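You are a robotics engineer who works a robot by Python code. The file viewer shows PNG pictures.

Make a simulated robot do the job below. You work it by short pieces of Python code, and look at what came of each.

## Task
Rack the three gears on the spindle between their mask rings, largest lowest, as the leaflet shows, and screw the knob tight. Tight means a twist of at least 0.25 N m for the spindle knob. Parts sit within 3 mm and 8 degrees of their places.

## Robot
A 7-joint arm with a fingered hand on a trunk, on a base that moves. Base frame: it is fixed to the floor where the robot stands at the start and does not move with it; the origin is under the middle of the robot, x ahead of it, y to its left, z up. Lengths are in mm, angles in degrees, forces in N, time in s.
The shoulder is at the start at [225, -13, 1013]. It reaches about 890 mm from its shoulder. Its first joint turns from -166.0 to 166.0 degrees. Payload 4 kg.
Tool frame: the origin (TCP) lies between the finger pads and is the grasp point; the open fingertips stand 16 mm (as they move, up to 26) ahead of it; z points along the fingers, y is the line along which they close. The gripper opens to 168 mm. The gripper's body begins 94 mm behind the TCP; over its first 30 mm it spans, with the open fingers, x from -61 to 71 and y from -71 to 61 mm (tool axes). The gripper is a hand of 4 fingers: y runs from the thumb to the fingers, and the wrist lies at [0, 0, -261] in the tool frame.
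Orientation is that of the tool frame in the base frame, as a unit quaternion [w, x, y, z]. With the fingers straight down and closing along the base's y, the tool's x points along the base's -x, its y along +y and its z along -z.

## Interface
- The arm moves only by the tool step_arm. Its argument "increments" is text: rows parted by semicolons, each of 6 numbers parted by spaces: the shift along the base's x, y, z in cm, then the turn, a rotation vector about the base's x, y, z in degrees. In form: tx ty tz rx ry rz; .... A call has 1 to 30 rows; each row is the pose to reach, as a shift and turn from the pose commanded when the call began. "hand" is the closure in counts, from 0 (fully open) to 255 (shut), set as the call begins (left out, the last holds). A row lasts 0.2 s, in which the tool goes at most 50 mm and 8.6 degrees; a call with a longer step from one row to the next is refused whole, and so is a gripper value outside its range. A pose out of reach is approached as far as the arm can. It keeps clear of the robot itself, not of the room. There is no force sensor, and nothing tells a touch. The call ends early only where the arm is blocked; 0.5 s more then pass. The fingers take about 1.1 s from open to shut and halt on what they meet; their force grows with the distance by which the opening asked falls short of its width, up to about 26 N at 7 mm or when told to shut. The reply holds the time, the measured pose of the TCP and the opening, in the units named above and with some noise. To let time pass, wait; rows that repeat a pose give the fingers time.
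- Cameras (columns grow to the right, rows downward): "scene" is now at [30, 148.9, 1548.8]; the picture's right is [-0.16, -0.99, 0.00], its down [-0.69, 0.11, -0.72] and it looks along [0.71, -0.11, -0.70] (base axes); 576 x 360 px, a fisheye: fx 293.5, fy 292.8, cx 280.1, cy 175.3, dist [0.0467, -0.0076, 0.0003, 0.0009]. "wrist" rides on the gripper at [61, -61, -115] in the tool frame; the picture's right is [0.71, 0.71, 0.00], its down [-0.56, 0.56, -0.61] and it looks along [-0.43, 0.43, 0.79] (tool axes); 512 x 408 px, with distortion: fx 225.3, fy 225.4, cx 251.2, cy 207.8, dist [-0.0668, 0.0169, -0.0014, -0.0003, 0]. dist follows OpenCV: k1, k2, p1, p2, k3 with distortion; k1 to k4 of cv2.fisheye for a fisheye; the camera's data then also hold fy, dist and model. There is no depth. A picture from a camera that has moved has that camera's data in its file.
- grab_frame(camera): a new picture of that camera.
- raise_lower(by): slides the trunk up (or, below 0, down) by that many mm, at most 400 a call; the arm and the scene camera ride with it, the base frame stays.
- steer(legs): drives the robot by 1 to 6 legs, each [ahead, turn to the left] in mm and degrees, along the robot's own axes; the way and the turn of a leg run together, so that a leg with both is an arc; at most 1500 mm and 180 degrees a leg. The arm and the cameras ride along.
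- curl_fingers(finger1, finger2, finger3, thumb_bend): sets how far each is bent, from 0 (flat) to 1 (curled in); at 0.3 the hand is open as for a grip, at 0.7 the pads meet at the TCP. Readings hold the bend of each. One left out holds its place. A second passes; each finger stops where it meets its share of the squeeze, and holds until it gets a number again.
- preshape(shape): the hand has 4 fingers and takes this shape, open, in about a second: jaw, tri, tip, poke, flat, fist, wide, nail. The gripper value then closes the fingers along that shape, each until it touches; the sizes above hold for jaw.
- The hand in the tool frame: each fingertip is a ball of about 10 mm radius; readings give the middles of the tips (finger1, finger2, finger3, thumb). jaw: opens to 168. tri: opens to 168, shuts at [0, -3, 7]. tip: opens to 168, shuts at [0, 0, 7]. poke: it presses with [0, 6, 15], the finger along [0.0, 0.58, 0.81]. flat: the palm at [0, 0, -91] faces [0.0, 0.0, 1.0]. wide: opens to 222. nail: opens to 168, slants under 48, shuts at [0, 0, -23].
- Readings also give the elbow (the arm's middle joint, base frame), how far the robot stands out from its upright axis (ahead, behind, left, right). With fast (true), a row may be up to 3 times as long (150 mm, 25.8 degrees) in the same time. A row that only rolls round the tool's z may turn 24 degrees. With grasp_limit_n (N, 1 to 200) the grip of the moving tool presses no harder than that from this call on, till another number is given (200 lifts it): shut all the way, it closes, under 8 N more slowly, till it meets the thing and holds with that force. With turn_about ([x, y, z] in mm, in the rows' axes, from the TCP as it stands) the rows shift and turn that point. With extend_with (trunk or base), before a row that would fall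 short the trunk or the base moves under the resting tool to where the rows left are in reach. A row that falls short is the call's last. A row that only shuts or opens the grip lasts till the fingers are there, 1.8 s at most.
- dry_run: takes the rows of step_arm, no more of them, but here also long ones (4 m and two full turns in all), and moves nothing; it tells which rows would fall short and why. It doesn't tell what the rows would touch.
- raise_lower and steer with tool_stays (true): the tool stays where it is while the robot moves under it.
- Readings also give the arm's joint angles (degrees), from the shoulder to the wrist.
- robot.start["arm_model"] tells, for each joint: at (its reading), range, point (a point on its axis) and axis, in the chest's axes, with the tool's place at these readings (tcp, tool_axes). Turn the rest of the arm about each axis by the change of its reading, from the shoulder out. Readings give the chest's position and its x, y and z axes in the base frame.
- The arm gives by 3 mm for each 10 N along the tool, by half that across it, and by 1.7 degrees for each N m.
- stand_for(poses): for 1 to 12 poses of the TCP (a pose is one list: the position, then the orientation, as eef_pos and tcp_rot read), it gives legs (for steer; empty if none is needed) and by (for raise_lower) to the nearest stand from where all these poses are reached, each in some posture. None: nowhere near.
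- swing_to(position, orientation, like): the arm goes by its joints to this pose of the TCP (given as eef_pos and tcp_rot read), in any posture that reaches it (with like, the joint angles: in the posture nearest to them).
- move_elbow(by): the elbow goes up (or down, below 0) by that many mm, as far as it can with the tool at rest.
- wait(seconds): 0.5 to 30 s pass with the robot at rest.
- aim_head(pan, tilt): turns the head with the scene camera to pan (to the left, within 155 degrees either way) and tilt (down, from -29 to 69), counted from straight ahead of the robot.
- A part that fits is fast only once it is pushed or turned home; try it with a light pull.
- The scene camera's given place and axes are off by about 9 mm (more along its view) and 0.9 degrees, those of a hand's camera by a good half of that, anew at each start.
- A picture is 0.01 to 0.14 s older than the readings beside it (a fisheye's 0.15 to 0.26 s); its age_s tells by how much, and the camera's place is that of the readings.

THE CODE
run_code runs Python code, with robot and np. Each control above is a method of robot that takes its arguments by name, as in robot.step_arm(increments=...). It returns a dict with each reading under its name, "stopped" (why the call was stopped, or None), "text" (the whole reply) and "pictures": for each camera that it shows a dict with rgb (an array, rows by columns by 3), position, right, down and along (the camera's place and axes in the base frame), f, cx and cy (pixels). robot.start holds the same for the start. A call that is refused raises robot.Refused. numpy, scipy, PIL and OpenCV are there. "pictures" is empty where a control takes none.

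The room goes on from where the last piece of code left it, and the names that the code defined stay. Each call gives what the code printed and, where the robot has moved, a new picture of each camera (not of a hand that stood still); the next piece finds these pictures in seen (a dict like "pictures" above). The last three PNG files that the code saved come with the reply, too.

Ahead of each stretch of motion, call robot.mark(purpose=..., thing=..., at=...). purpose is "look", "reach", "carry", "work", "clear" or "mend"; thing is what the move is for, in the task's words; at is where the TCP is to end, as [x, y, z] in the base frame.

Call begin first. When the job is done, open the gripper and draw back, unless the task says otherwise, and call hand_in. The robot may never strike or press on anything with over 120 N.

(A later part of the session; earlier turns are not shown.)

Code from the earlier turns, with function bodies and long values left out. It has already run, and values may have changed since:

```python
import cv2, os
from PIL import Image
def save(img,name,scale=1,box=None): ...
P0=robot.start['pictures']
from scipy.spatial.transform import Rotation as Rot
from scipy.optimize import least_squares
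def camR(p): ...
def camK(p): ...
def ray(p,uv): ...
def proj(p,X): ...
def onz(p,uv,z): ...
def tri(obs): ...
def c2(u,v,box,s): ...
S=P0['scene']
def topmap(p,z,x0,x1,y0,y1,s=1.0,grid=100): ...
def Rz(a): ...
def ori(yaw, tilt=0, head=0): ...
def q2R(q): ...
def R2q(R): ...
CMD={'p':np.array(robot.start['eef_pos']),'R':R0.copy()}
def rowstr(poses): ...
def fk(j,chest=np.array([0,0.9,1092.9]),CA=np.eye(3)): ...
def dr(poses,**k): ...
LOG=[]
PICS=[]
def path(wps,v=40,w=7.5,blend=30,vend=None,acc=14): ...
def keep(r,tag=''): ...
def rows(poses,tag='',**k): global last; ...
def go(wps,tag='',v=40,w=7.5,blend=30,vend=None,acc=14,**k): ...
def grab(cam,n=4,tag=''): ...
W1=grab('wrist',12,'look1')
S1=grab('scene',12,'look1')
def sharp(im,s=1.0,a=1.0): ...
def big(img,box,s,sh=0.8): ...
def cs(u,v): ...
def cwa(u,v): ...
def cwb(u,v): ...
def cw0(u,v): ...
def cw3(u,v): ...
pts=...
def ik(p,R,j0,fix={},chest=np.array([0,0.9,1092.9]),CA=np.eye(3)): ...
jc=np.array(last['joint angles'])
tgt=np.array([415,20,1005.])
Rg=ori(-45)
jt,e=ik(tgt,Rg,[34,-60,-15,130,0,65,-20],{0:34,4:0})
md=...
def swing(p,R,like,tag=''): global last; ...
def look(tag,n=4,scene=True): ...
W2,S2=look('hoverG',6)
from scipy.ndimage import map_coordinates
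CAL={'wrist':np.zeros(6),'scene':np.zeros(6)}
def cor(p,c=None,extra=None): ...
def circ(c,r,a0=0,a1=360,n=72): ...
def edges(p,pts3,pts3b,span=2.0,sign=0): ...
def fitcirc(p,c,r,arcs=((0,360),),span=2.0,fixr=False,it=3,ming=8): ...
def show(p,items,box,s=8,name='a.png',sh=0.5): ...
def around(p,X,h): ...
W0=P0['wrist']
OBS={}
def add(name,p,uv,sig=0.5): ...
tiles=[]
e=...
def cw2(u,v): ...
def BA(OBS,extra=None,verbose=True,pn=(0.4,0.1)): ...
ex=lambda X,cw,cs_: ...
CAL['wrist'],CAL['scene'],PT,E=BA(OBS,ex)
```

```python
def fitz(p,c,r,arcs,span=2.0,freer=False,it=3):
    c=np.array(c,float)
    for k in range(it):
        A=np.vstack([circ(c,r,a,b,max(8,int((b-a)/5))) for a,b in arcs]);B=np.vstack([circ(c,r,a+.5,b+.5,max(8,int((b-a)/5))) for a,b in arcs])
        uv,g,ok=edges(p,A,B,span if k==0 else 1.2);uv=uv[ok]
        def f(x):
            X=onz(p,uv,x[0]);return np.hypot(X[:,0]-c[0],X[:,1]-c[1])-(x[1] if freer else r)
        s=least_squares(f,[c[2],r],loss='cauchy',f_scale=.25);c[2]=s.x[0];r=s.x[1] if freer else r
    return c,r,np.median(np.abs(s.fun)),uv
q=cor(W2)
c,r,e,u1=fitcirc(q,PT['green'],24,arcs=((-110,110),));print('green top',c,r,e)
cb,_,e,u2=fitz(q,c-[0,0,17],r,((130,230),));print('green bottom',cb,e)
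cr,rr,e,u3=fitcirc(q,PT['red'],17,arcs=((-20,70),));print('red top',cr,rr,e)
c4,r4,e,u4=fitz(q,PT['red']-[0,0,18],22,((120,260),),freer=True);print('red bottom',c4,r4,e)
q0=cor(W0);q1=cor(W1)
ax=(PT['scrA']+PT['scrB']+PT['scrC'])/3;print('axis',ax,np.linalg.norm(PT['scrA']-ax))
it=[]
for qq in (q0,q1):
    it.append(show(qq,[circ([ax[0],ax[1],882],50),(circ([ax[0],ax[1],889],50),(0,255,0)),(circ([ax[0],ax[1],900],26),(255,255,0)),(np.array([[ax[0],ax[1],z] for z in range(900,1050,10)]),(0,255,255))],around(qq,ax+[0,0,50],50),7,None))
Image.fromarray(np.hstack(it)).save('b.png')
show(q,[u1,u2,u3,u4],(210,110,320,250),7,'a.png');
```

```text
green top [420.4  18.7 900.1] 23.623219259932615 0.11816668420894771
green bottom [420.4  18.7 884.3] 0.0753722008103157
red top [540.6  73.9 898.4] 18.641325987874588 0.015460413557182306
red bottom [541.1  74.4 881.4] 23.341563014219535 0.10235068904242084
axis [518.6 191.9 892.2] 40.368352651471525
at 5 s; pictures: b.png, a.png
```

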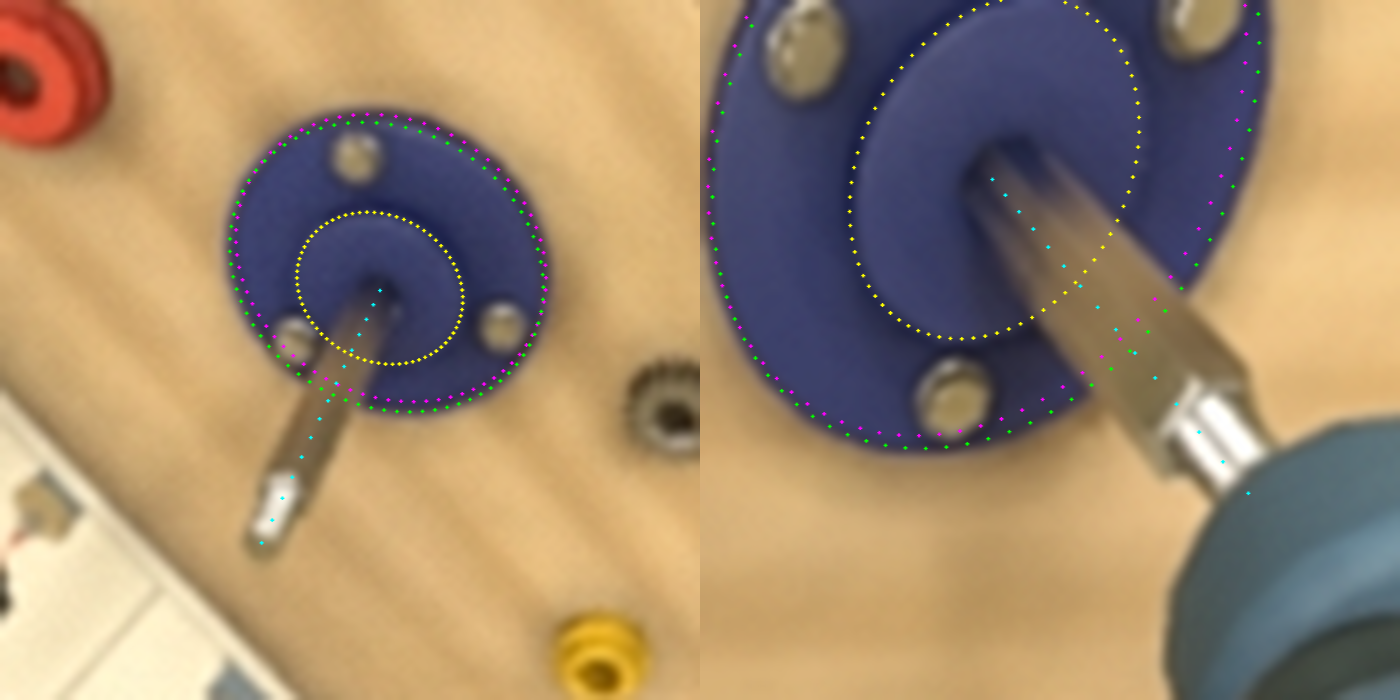

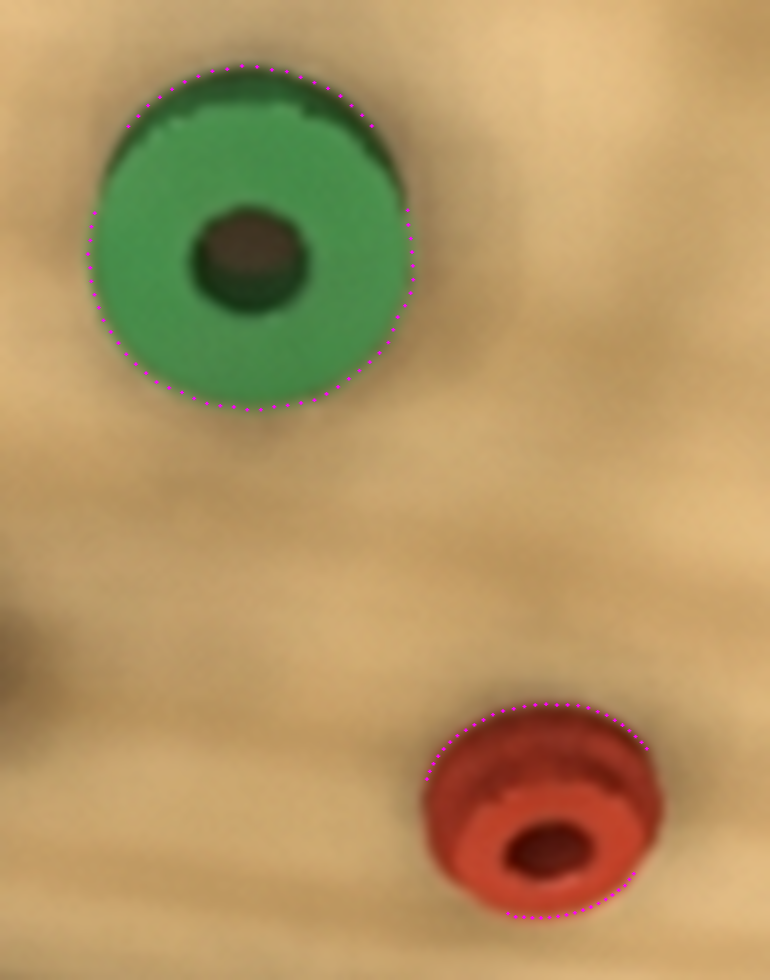

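```python
ps=path([((420.3,18.8,985),Rg),((420.3,18.8,914),Rg)],v=22,acc=8,vend=5,blend=8)
d=dr(ps);print(d)
assert 'every row' in d
rows(ps,'atG',hand=140)
W3,S3=look('atG',6)
save(W3['rgb'],'w.png',3)
Image.fromarray(big(S3['rgb'],(260,170,360,280),8)).save('s.png')
```

```text
every row is in reach
atG t 7.1 n 7 pos [421.4, 19.2, 915.1] err [1.1 0.4 1.1] [ 0.2 -0.1 -0.3] w 70.7 stopped None
   j [33.2, -59.5, -2.8, 138.9, 0.0, 43.9, -18.6] tips [[40.6, -0.7, 4.8], [-0.3, 41.8, 5.2], [-40.7, -0.5, 4.8], [-0.5, -43.4, 5.1]] chest [0.0, 0.8, 1092.9]
at 7 s; pictures: scene, wrist, w.png, s.png
```

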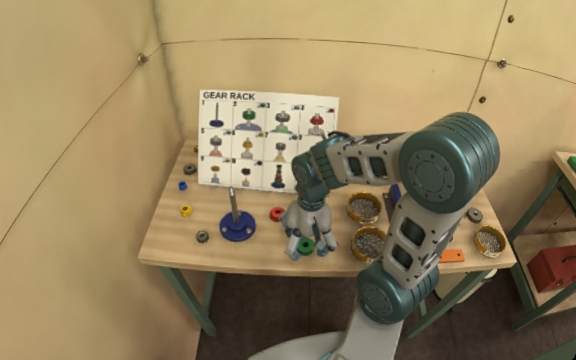

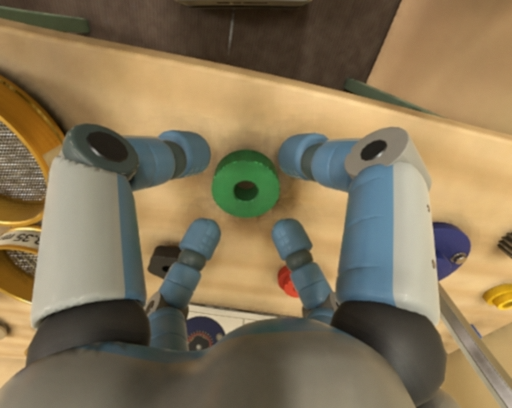

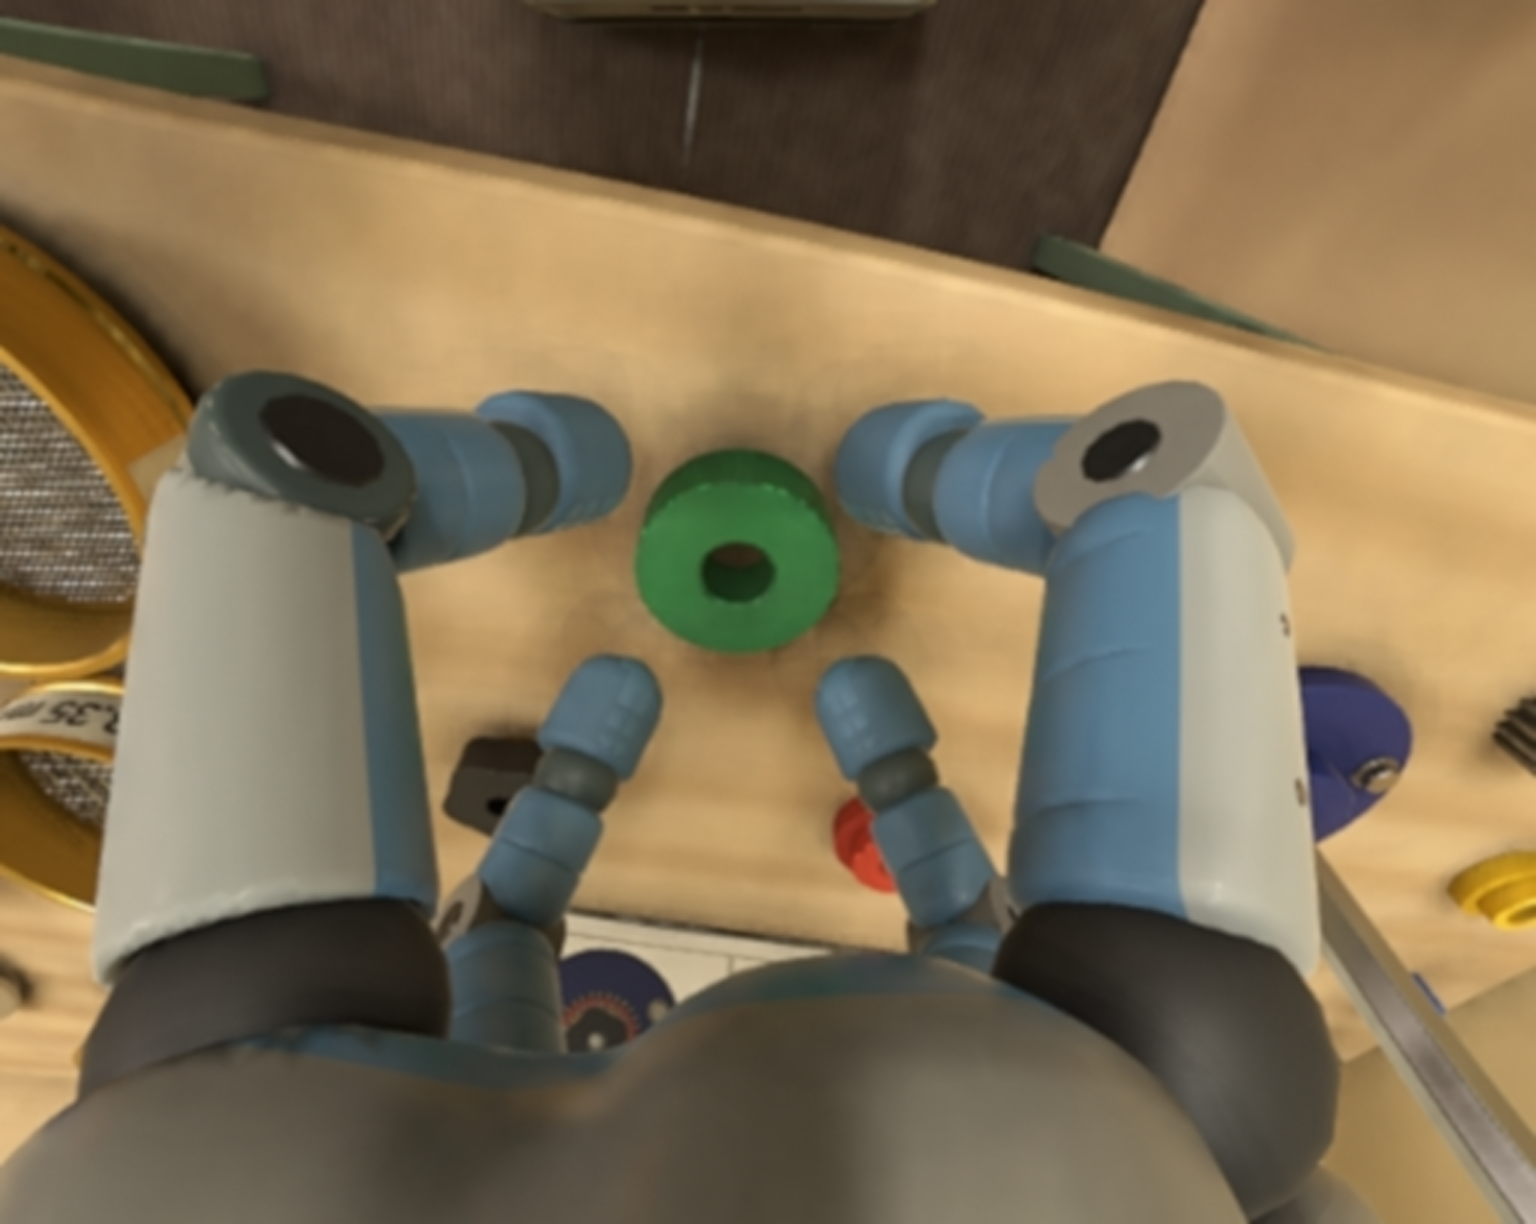

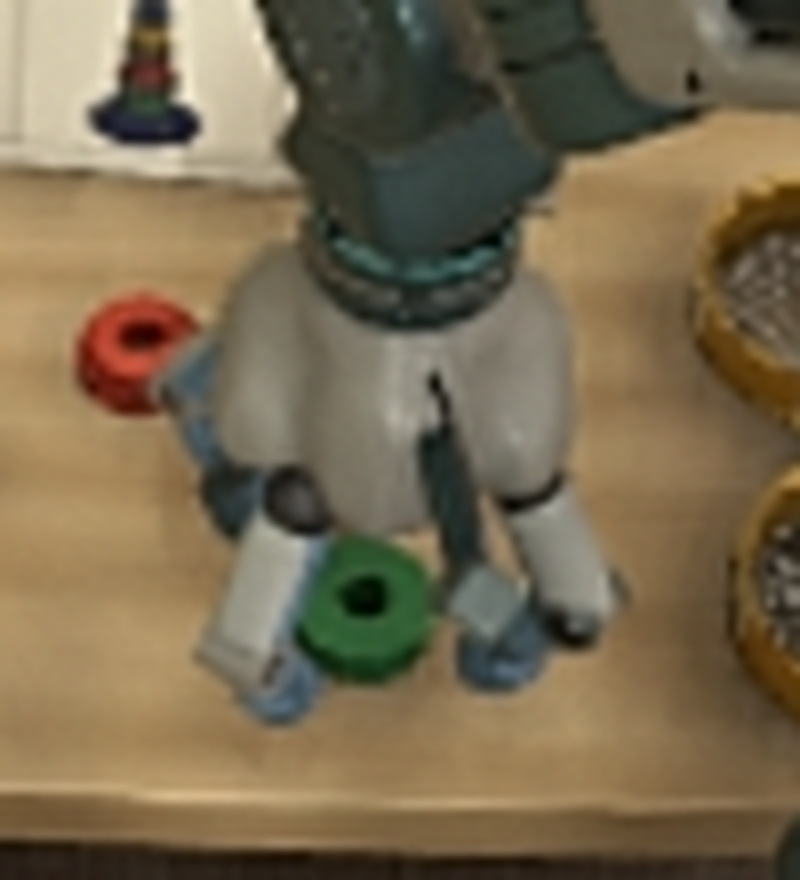

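```python
def hole(name,p,X,r,sig=0.25,span=1.5,arcs=((0,360),),addit=True):
    q=cor(p);c,rr,e,u=fitcirc(q,X,r,span=span,arcs=arcs);print(name,c,'r',round(rr,2),'e',round(e,2))
    if addit: add(name,p,proj(q,c),sig)
    return c,u
c,u=hole('green',W3,PT['green'],8.4,span=3)
c_,u_=hole('green',S3,PT['green'],8.4,sig=.4)
add('scrA',W3,cw3(1378,776),1.0);add('above',W3,cw3(596,1041),0.6);add('p2',W3,cw3(659,1011),0.8)
CAL['wrist'],CAL['scene'],PT,E=BA(OBS,ex)
def toolpose(p):
    """tool pose from the given (uncorrected) wrist camera data"""
    Rc=camR(p); R=Rc.T@RCT; return p['position']-R@TCT,R
# nominal camera in tool frame, from logged readings
Ts=[];Rs=[]
for tag,cam,p,rd in PICS:
    if cam=='wrist' and 'eef_pos' in rd:
        R=q2R(rd['tcp_rot']);Ts.append(R.T@(p['position']-rd['eef_pos']));Rs.append(camR(p)@R)
print(np.round(Ts,2).tolist())
TCT=np.mean(Ts,0);RCT=Rot.from_matrix(Rs).mean().as_matrix();print(np.round(RCT,4).tolist())
def ballpts(q,X,r,n=40):
    d=X-q['position'];d/=np.linalg.norm(d);a=np.cross(d,[0,0,1.]);a/=np.linalg.norm(a);b=np.cross(d,a);t=np.linspace(0,2*np.pi,n)
    return X+r*(np.cos(t)[:,None]*a+np.sin(t)[:,None]*b)
tp,tR=toolpose(W3);print(tp)
q=cor(W3)
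show(q,[u]+[(ballpts(q,tp+tR@t,10),(255,255,0)) for t in np.array(last['fingertips'])],(150,115,345,275),7,'a.png');
```

```text
green [420.6  18.6 900.1] r 8.29 e 0.09
green [420.6  19.3 900.1] r 7.87 e 0.35
cost 94.5 187 114
wrist [3.21, 0.59, 0.11, 0.05, -0.01, -0.11] [1.61, 2.06, 2.53, 0.18, 0.24, 0.2]
scene [1.37, -0.35, -6.44, 0.15, -0.08, 0.27]
red [540.   73.2 900.7] [2.  1.8 3.6] [0.2, 0.2, 0.1, 0.1]
green [420.   17.6 901.8] [1.8 1.5 3.9] [0.1, 0.2, 0.3, 0.1, 0.1]
yellow [586.7 340.5 904.3] [3.5 2.9 4.7] [0.1, 0.1, 0.1]
knob [502.7 -55.2 905.3] [1.7 1.8 3.8] [0.0, 0.0, 0.4]
BR [584.3 -91.6 889.2] [2.9 2.5 4.7] [0.3, 0.5, 0.6, 0.4]
bluepic [ 669.6  -56.2 1009.3] [7.8 4.5 7.7] [0.2, 0.2, 0.2]
gear7 [ 700.1   40.2 1008.4] [27.5  6.8 23.3] [0.1, 0.1]
red4 [ 715.5  -70.7 1082.1] [8.6 5.1 6.1] [0.3, 0.2]
above [623.6 -42.1 926.8] [2.5 2.1 3.6] [0.1, 0.3, 0.2, 0.3]
blue [689.3 357.6 904.4] [6.4 4.7 7.2] [0.1, 0.4, 0.6]
scrA [487.5 159.5 905.1] [2.3 1.8 4.3] [0.9, 0.8, 0.6, 4.9, 50.7]
scrB [502.1 225.3 905. ] [2.5 2.  4.3] [1.3, 0.7, 1.0]
scrC [551.5 180.9 905.1] [2.7 2.  4.3] [0.6, 0.5, 0.4]
p1 [610.6 -62.1 915.3] [2.3 2.1 3.8] [0.1, 0.1, 0.1, 0.1]
p2 [622.3 -18.3 916. ] [2.2 2.1 3.6] [0.3, 0.1, 0.1, 0.6]
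p3 [634.4 -45.3 950.5] [2.4 2.2 3.6] [0.1, 0.2, 0.4]
gs [487.  288.4 898.2] [3.  2.5 4.3] [0.1, 0.5, 0.8]
gm [757.1 336.  911.5] [21.   8.  19.1] [0.2, 0.2]
tip [ 515.9  190.1 1043.8] [2.7 2.2 3.4] [0.3, 0.3, 0.1]
corner [440.9 470.4 889.1] [3.8 3.8 5. ] [0.1, 0.1]
[]
numpy/_core/fromnumeric.py:3860: RuntimeWarning: Mean of empty slice.
  return _methods._mean(a, axis=axis, dtype=dtype,
numpy/_core/_methods.py:144: RuntimeWarning: invalid value encountered in scalar divide
  ret = ret.dtype.type(ret / rcount)
Traceback (most recent call last):
  File "code16", line 19, in <module>
    TCT=np.mean(Ts,0);RCT=Rot.from_matrix(Rs).mean().as_matrix();print(np.round(RCT,4).tolist())
                          ~~~~~~~~~~~~~~~^^^^
ValueError: Expected `matrix` to have shape (3, 3) or (N, 3, 3), got (0,)
at 7 s; pictures: none, as the robot has not moved
```

```python
o=OBS['scrA'].pop(); OBS['scrC'].append(o)
CAL['wrist'],CAL['scene'],PT,E=BA(OBS,ex)
Ts=[];Rs=[]
for p,rd in [(W0,robot.start),(W1,LOG[0][1]),(W2,W2['read']),(W3,W3['read'])]:
    R=q2R(rd['tcp_rot']);Ts.append(R.T@(p['position']-rd['eef_pos']));Rs.append(camR(p)@R)
print(np.round(Ts,2).tolist())
TCT=np.mean(Ts,0);RCT=Rot.from_matrix(Rs).mean().as_matrix();print(np.round(RCT,4).tolist())
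for i in range(5):
    p=robot.grab_frame(camera='wrist')['pictures']['wrist'];print(p['position'].tolist(),p['along'].tolist(),p['age_s'])
def ballpts(q,X,r,n=40):
    d=X-q['position'];d/=np.linalg.norm(d);a=np.cross(d,[0,0,1.]);a/=np.linalg.norm(a);b=np.cross(d,a);t=np.linspace(0,2*np.pi,n)
    return X+r*(np.cos(t)[:,None]*a+np.sin(t)[:,None]*b)
tp,tR=toolpose(W3);print(tp)
q=cor(W3)
show(q,[u]+[(ballpts(q,tp+tR@t,10),(255,255,0)) for t in np.array(last['fingertips'])],(150,115,345,275),7,'a.png');
```

```text
cost 141.9 187 114
wrist [4.53, -0.03, 0.4, 0.12, -0.0, -0.1] [1.61, 2.04, 2.54, 0.17, 0.24, 0.19]
scene [1.07, -0.37, -9.14, 0.17, 0.02, 0.42]
red [540.7  74.4 899.2] [2.  1.8 3.6] [0.1, 0.0, 0.0, 0.1]
green [419.4  18.9 902.3] [1.7 1.5 3.9] [0.2, 0.1, 0.1, 0.1, 0.1]
yellow [589.8 344.6 898.8] [3.5 2.9 4.6] [0.1, 0.0, 0.1]
knob [503.4 -54.4 903.7] [1.7 1.8 3.7] [0.0, 0.0, 0.5]
BR [585.1 -90.8 887.8] [2.9 2.5 4.7] [0.3, 0.5, 0.4, 0.3]
bluepic [ 668.9  -54.4 1009.7] [7.8 4.4 7.7] [0.3, 0.2, 0.2]
gear7 [ 691.5   43.6 1015.5] [26.3  6.5 22.3] [0.1, 0.0]
red4 [ 714.5  -68.6 1082.6] [8.4 5.  6. ] [0.1, 0.1]
above [623.5 -40.9 926.6] [2.5 2.1 3.6] [0.1, 0.1, 0.1, 0.1]
blue [694.5 362.6 898.1] [6.5 4.7 7.3] [0.2, 0.4, 0.6]
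scrA [491.7 161.8 892.4] [2.2 1.9 4.1] [0.2, 0.3, 0.2, 0.6]
scrB [506.3 229.9 892.4] [2.5 2.  4.1] [0.4, 0.4, 0.5]
scrC [556.7 184.9 892.4] [2.7 2.  4.1] [1.1, 0.7, 0.6, 69.2]
p1 [611.2 -61.1 914.4] [2.3 2.1 3.8] [0.1, 0.1, 0.0, 0.2]
p2 [622.7 -17.2 915.5] [2.2 2.1 3.6] [0.1, 0.1, 0.1, 0.3]
p3 [635.  -44.2 949.7] [2.4 2.2 3.6] [0.1, 0.1, 0.3]
gs [487.2 290.5 896.3] [3.  2.5 4.3] [0.1, 0.3, 0.5]
gm [764.9 341.3 903.6] [21.4  8.2 19.5] [0.1, 0.1]
tip [ 515.9  191.7 1042.9] [2.7 2.2 3.4] [0.2, 0.2, 0.0]
corner [440.3 473.  887.6] [3.8 3.8 5. ] [0.2, 0.3]
[[62.77, -61.4, -115.33], [60.17, -63.32, -115.63], [62.47, -60.77, -114.49], [60.54, -61.82, -114.34]]
[[0.7082, 0.706, 0.0006], [-0.5576, 0.5598, -0.6129], [-0.433, 0.4337, 0.7902]]
[334.7, 18.3, 1029.3] [0.6149, -0.0005, -0.7887] 0.039
[334.7, 18.3, 1029.3] [0.6149, -0.0005, -0.7887] 0.039
[334.7, 18.3, 1029.3] [0.6149, -0.0005, -0.7887] 0.039
[334.7, 18.3, 1029.3] [0.6149, -0.0005, -0.7887] 0.039
[334.7, 18.3, 1029.3] [0.6149, -0.0005, -0.7887] 0.039
[422.2  18.4 914.6]
at 7 s; pictures: a.png
```

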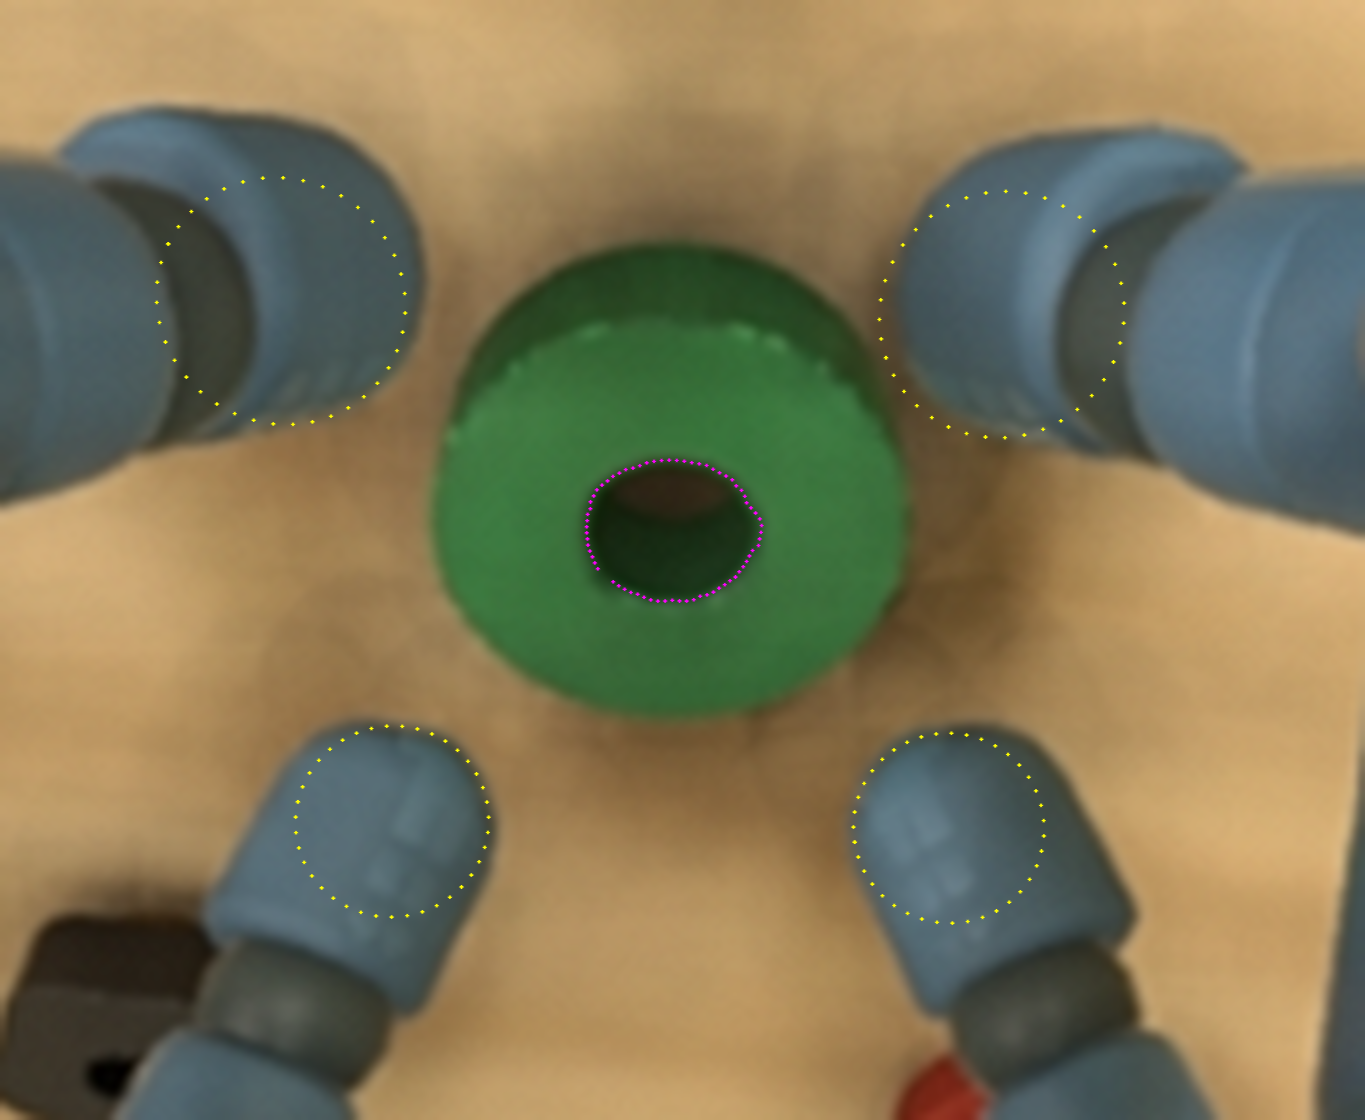

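```python
o=OBS['scrC'].pop(); OBS['scrB'].append(o)
CAL['wrist'],CAL['scene'],PT,E=BA(OBS,ex,verbose=False);print(CAL['wrist'].round(2).tolist(),PT['green'],PT['tip'],PT['red'])
TCT=np.array([61.4,-61.4,-115.0])
g=np.array([419.3,18.8,900.5])
go([(g,Rg)],'downG',v=8,acc=8,vend=5)
rows([(g,Rg)],'gripG',hand=255,grasp_limit_n=12)
W4,S4=look('gripG',4)
print(toolpose(W4)[0],last['bend'])
Image.fromarray(big(W4['rgb'],(150,115,345,275),6)).save('a.png')
```

```text
[4.58, -0.69, 0.72, 0.19, -0.01, -0.08] [419.9  18.9 900.6] [ 515.9  191.9 1042.5] [541.2  74.5 898.3]
downG t 8.1 n 3 pos [420.3, 18.0, 901.3] err [ 1.  -0.8  0.8] [ 0.2 -0.1 -0.3] w 75.7 stopped None
   j [36.3, -63.5, 0.8, 138.3, 0.0, 40.8, -17.6] tips [[47.8, -0.6, 5.7], [-0.2, 47.1, 7.6], [-46.8, 0.3, 6.5], [0.4, -47.5, 5.9]] chest [0.0, 0.6, 1092.9]
gripG t 10.0 n 1 pos [420.3, 18.1, 901.3] err [ 1.  -0.7  0.8] [ 0.2 -0.1 -0.3] w 44.3 stopped None
   j [36.3, -63.5, 0.7, 138.3, 0.0, 40.8, -17.6] tips [[29.5, -0.3, 6.1], [-0.1, 31.6, 5.4], [-31.0, 0.0, 6.8], [-0.3, -31.7, 6.0]] chest [0.0, 0.8, 1092.9]
[419.3  18.7 901.3] [0.6, 0.6, 0.6, 0.59]
at 10 s; pictures: scene, wrist, a.png
```

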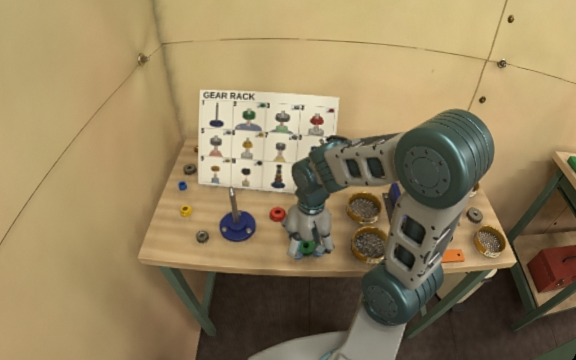

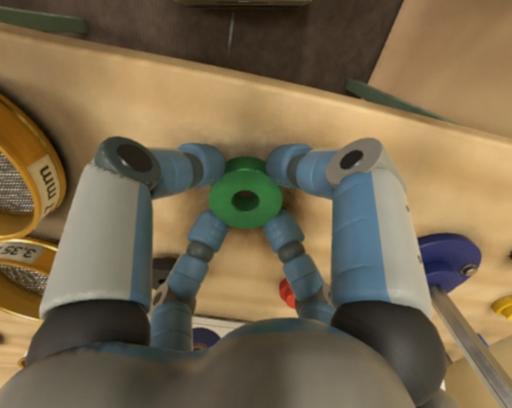

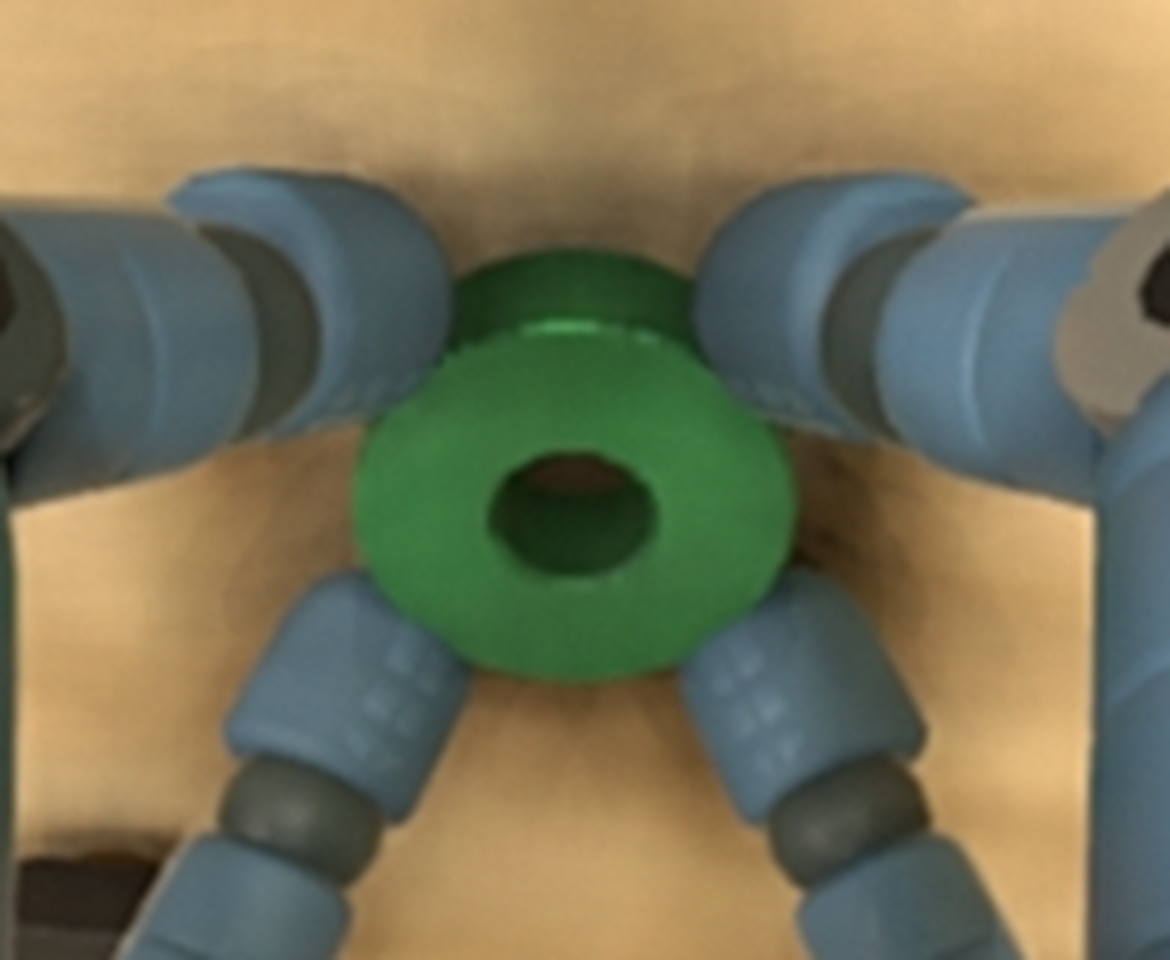

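```python
c,u=hole('green',W4,PT['green'],8.4,span=3,addit=False)
tp,tR=toolpose(W4); INH=tR.T@(c-tp); print('in hand',INH)
SP=np.array([517.0,191.8])
robot.mark(purpose='carry',thing='green mask ring',at=[517,192,958])
ps=path([((419.3,18.8,1000),Rg),((455,85,1105),Rg),((SP[0],SP[1],1105),Rg)],v=36,acc=10,vend=9,blend=35)
d=dr(ps);print(d);assert 'every row' in d
rows(ps,'hovS')
W5,S5=look('hovS',6)
print(toolpose(W5)[0])
Image.fromarray(big(W5['rgb'],(150,60,345,275),6)).save('a.png')
Image.fromarray(big(S5['rgb'],(180,110,290,250),8)).save('b.png')
```

```text
green [416.2  19.5 900.6] r 8.31 e 0.09
in hand [ 2.7 -1.6  0.8]
every row is in reach
hovS t 13.1 n 13 pos [517.8, 190.5, 1105.6] err [ 0.8 -1.3  0.6] [ 0.   0.  -0.2] w 45.0 stopped None
   j [13.7, -51.7, 11.6, 81.0, 0.5, 87.4, -7.3] tips [[29.5, -0.3, 6.1], [-0.1, 31.6, 5.4], [-30.6, -0.1, 6.2], [0.3, -31.0, 5.4]] chest [0.1, 0.8, 1092.9]
[ 517.2  192.1 1105.2]
at 13 s; pictures: scene, wrist, a.png, b.png
```

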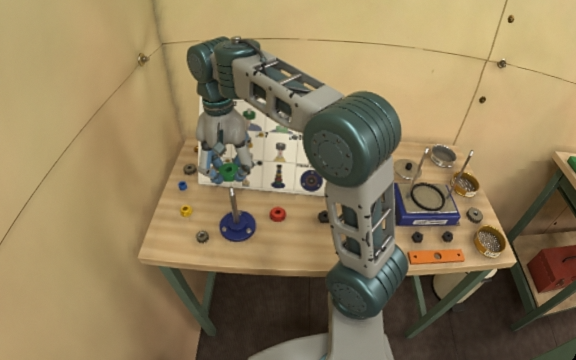

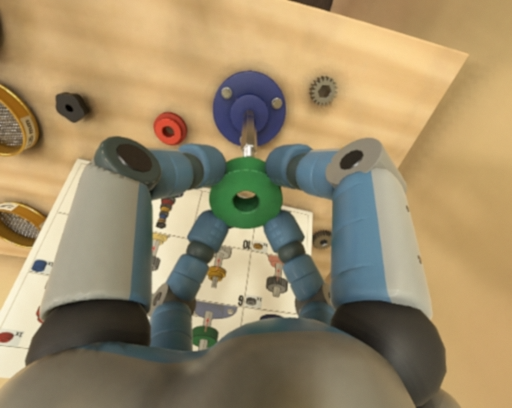

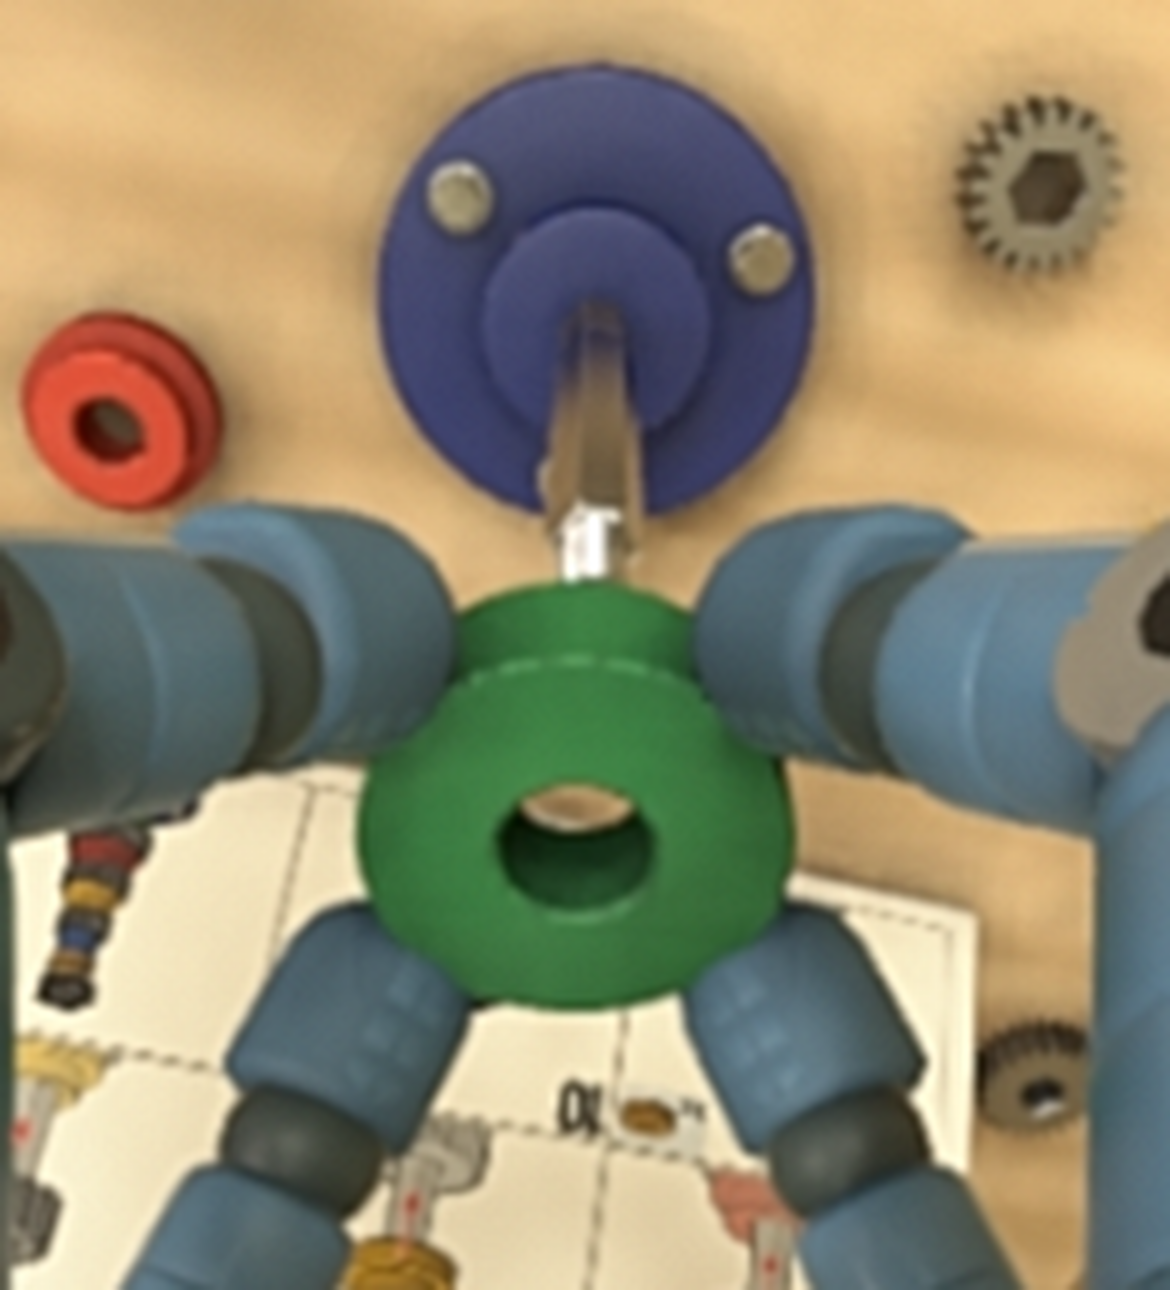

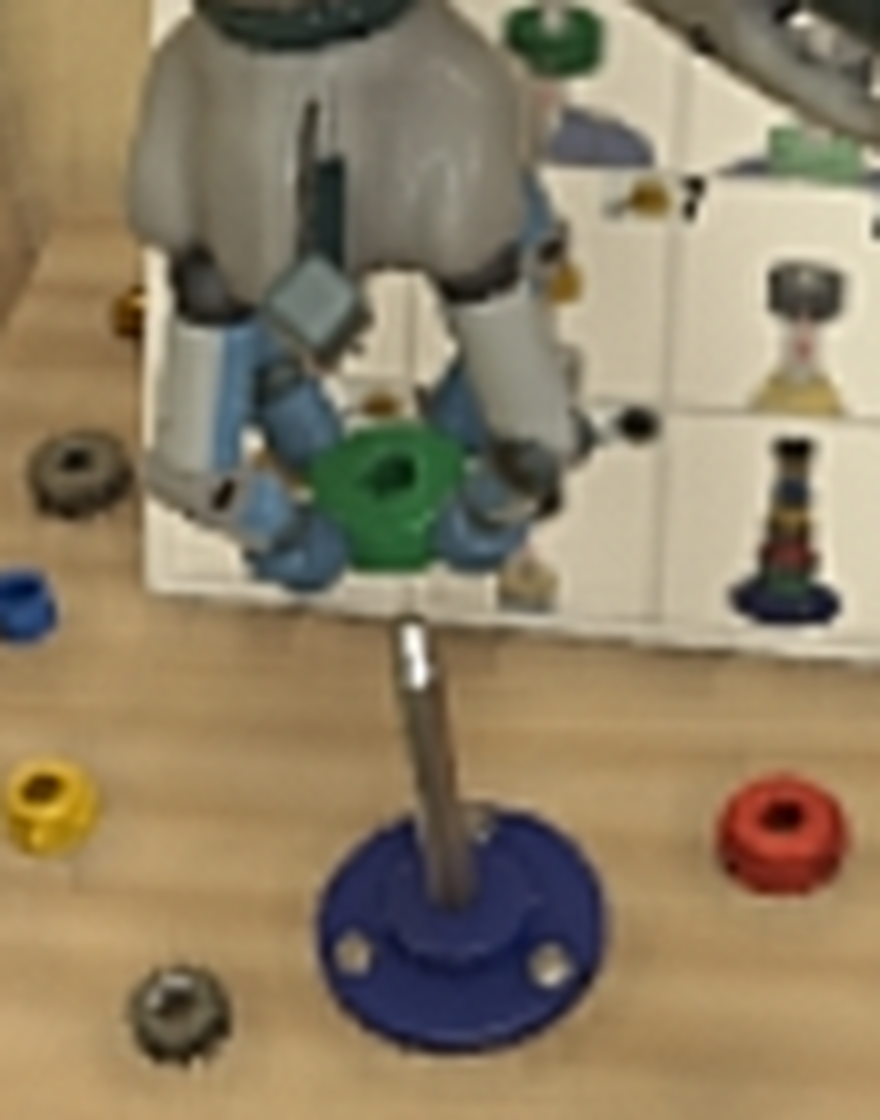

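```python
W5=grab('wrist',10,'hovS');W5['read']=last
q=cor(W5)
items=[]
for n,r,sp in [('red',8.3,3),('knob',4.6,3),('scrA',5.5,2.5),('scrB',5.5,2.5),('gs',7.8,3)]:
    c,u=hole(n,W5,PT[n],r,span=sp,sig=0.3 if n in('red','knob') else 0.5);items.append(u)
def cw5(u,v): return c2(u,v,(150,60),6)
add('gm',W5,cw5(1041,1094),0.5)
add('BL',W5,cw5(977,914),0.5);add('BL',S1,cs(268,790),0.7);add('BL',W0,cw0(757,905),0.7)
# boss top circle in three views
for p in (W5,W1,W0):
    qq=cor(p);arcs={id(W5):((60,300),),id(W1):((40,150),(260,350)),id(W0):((50,330),)}[id(p)]
    c,r,e,u=fitcirc(qq,[518.3,192,900],25.5,arcs=arcs,span=1.8,ming=3);print('boss',c,r,e)
    if p is W5: items.append(u)
    add('boss',p,proj(qq,c),0.4)
c5,u=hole('heldG',W5,np.r_[514,192.5,1104.5],8.3,span=3,addit=False);items.append(u);uvG5=proj(q,c5)
c4,u=hole('heldG',W4,PT['green'],8.3,span=3,addit=False);uvG4=proj(cor(W4),c4);print(uvG4,uvG5)
c5s,u=hole('heldG',S5,onz(cor(S5),c2(391,474,(180,110),8),1104.5),8.3,span=1,addit=False);uvG5s=proj(cor(S5),c5s)
show(q,items,(140,60,350,260),6,'a.png')
Image.fromarray(big(W5['rgb'],(225,95,275,165),16,0.5)).save('b.png')
```

```text
red [541.   76.2 898.3] r 8.31 e 0.17
knob [503.7 -53.  902.6] r 4.46 e 0.15
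scrA [491.4 164.  892.3] r 6.98 e 0.03
scrB [505.  231.6 892.3] r 7.19 e 0.16
gs [488.9 293.2 895.7] r 7.92 e 0.29
boss [518.5 193.8 900. ] 25.771259666710762 0.1476218595055876
boss [519.2 193.1 900. ] 26.00041827553047 0.13232049040339788
boss [519.2 192.2 900. ] 26.02662801428503 0.2729509165885613
heldG [ 514.6  193.2 1104.5] r 8.2 e 0.09
heldG [416.2  19.5 900.6] r 8.33 e 0.12
[245.1 200.6] [245.5 201.3]
heldG [ 516.2  189.8 1104.5] r 7.39 e 0.44
at 13 s; pictures: a.png, b.png
```

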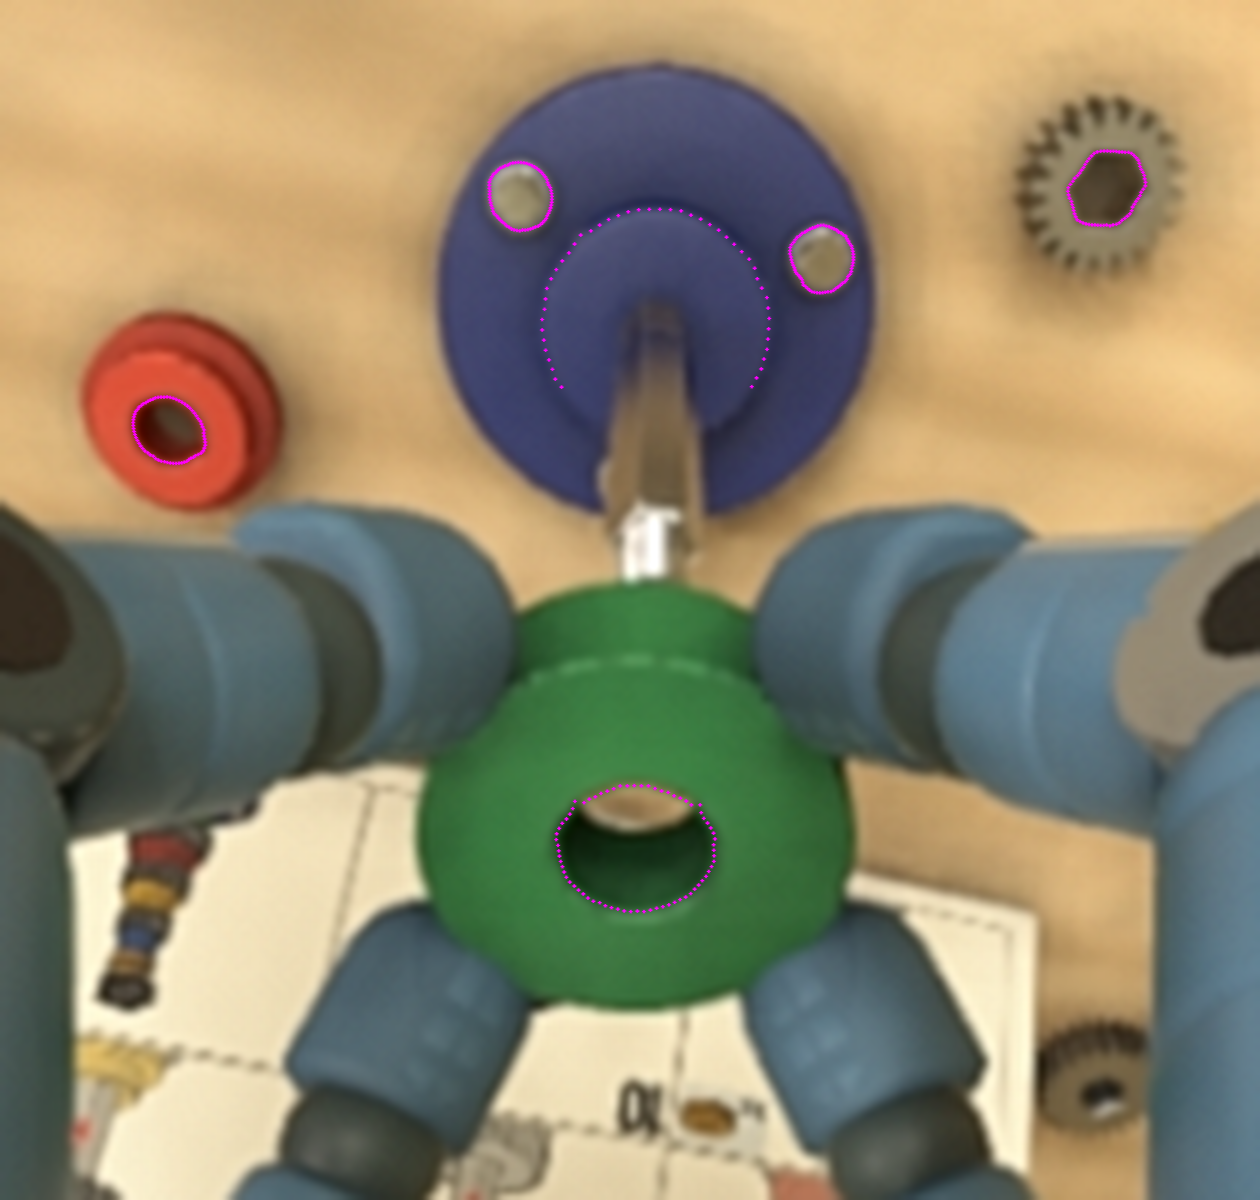

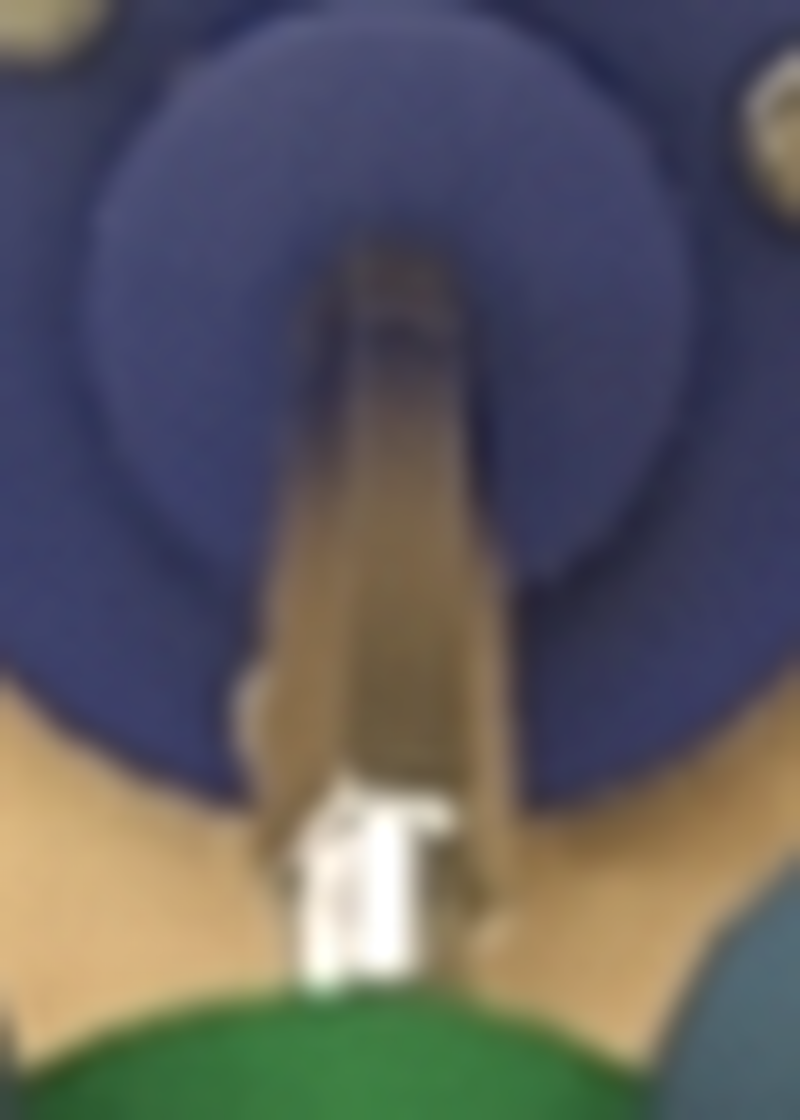

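```python
WT={k:W5[k] for k in('f','fy','cx','cy','dist','model')};WT['position']=TCT;WT['right'],WT['down'],WT['along']=RCT
def intool(p):
    q=cor(WT);q['rgb']=p['rgb'];return q
tp4,tR4=toolpose(W4)
HELD=[(uvG4,np.array([-0.6,0.0]),'green',tp4[2])]
def ex2(X,cw,cs_):
    r=[(X['scrA'][2]-X['scrB'][2])/.5,(X['scrA'][2]-X['scrC'][2])/.5,(X['BR'][2]-X['corner'][2])/2,(X['BR'][2]-X['BL'][2])/1]
    m=(X['scrA']+X['scrB']+X['scrC'])/3
    r+=list((m[:2]-X['boss'][:2])/.4)+list((X['tip'][:2]-X['boss'][:2])/.7)
    for uv,xy,n,z in HELD:
        r+=list((onz(cor(WT,cw),uv,z-X[n][2])[:2]-xy)/0.6)
    return r
CAL['wrist'],CAL['scene'],PT,E=BA(OBS,ex2,pn=(0.5,0.15))
print(np.round(E,2).tolist())
```

```text
cost 11.5 224 126
wrist [3.47, 0.29, 1.9, 0.15, -0.03, -0.04] [0.77, 1.92, 2.43, 0.18, 0.22, 0.18]
scene [0.72, 0.23, -9.31, 0.08, -0.03, 0.37]
red [542.9  73.9 897.5] [1.3 1.  3.3] [0.2, 0.1, 0.0, 0.1, 0.0]
green [422.5  18.  897.5] [0.8 0.7 3.3] [0.1, 0.1, 0.2, 0.1, 0.0]
yellow [591.  344.3 898.5] [2.7 2.  4.4] [0.2, 0.1, 0.2]
knob [505.6 -55.4 902.1] [1.3 1.  3.4] [0.1, 0.0, 0.6, 0.0]
BR [587.7 -91.7 886. ] [2.7 2.  4.5] [0.3, 0.5, 0.5, 0.2]
bluepic [ 671.1  -54.9 1008.7] [7.8 4.2 7.7] [0.1, 0.1, 0.1]
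gear7 [ 694.6   42.9 1013.8] [27.5  6.4 23.2] [0.1, 0.0]
red4 [ 717.7  -69.9 1081.2] [8.5 4.7 6.1] [0.1, 0.1]
above [626.3 -41.7 924.8] [2.2 1.3 3.5] [0.1, 0.2, 0.1, 0.2]
blue [695.3 362.1 898.5] [5.8 4.  7. ] [0.1, 0.4, 0.6]
scrA [493.2 161.7 891.6] [1.5 1.  3.4] [0.1, 0.1, 0.1, 1.0, 0.2]
scrB [507.2 229.5 891.6] [1.7 1.1 3.4] [0.3, 0.8, 0.1, 0.5, 0.5]
scrC [559.  184.  891.7] [1.8 1.2 3.5] [0.8, 0.2, 0.2]
p1 [613.8 -61.9 912.7] [2.1 1.4 3.7] [0.0, 0.2, 0.2, 0.1]
p2 [625.3 -17.9 913.8] [1.8 1.3 3.5] [0.2, 0.1, 0.0, 0.6]
p3 [637.6 -45.1 948.3] [2.1 1.4 3.6] [0.1, 0.1, 0.4]
gs [490.6 291.7 893.3] [1.9 1.4 4.1] [0.3, 0.2, 1.3, 0.2]
gm [773.  343.1 898.6] [17.6  7.2 16.3] [0.5, 0.1, 0.2]
tip [ 519.3  192.  1041.1] [1.6 1.1 3.2] [0.4, 0.4, 1.0]
corner [442.5 473.5 885.9] [3.3 3.7 4.9] [0.2, 0.2]
BL [703.5 311.5 886.1] [3.6 2.2 4.6] [0.1, 0.2, 0.3]
boss [519.6 191.8 901.5] [1.6 0.9 3.7] [0.0, 0.1, 0.1]
[[0.01, -0.01, -0.23, -0.04, 0.04, -0.02], [0.12, -0.06, 0.11, -0.0, -0.12, -0.0], [0.09, 0.22, 0.27, 0.03, -0.04, -0.01], [-0.02, 0.01, -0.04, 0.02, 0.04, 0.03], [-0.23, 0.07, 0.12, 0.04, 0.11, 0.06], [0.14, -0.38, -0.24, -0.03, -0.01, -0.03], [0.01, 0.01, -0.0, 0.02, -0.01, 0.0], [0.02, -0.02, 0.02, -0.03, -0.03, -0.01]]
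at 13 s; pictures: none, as the robot has not moved
```

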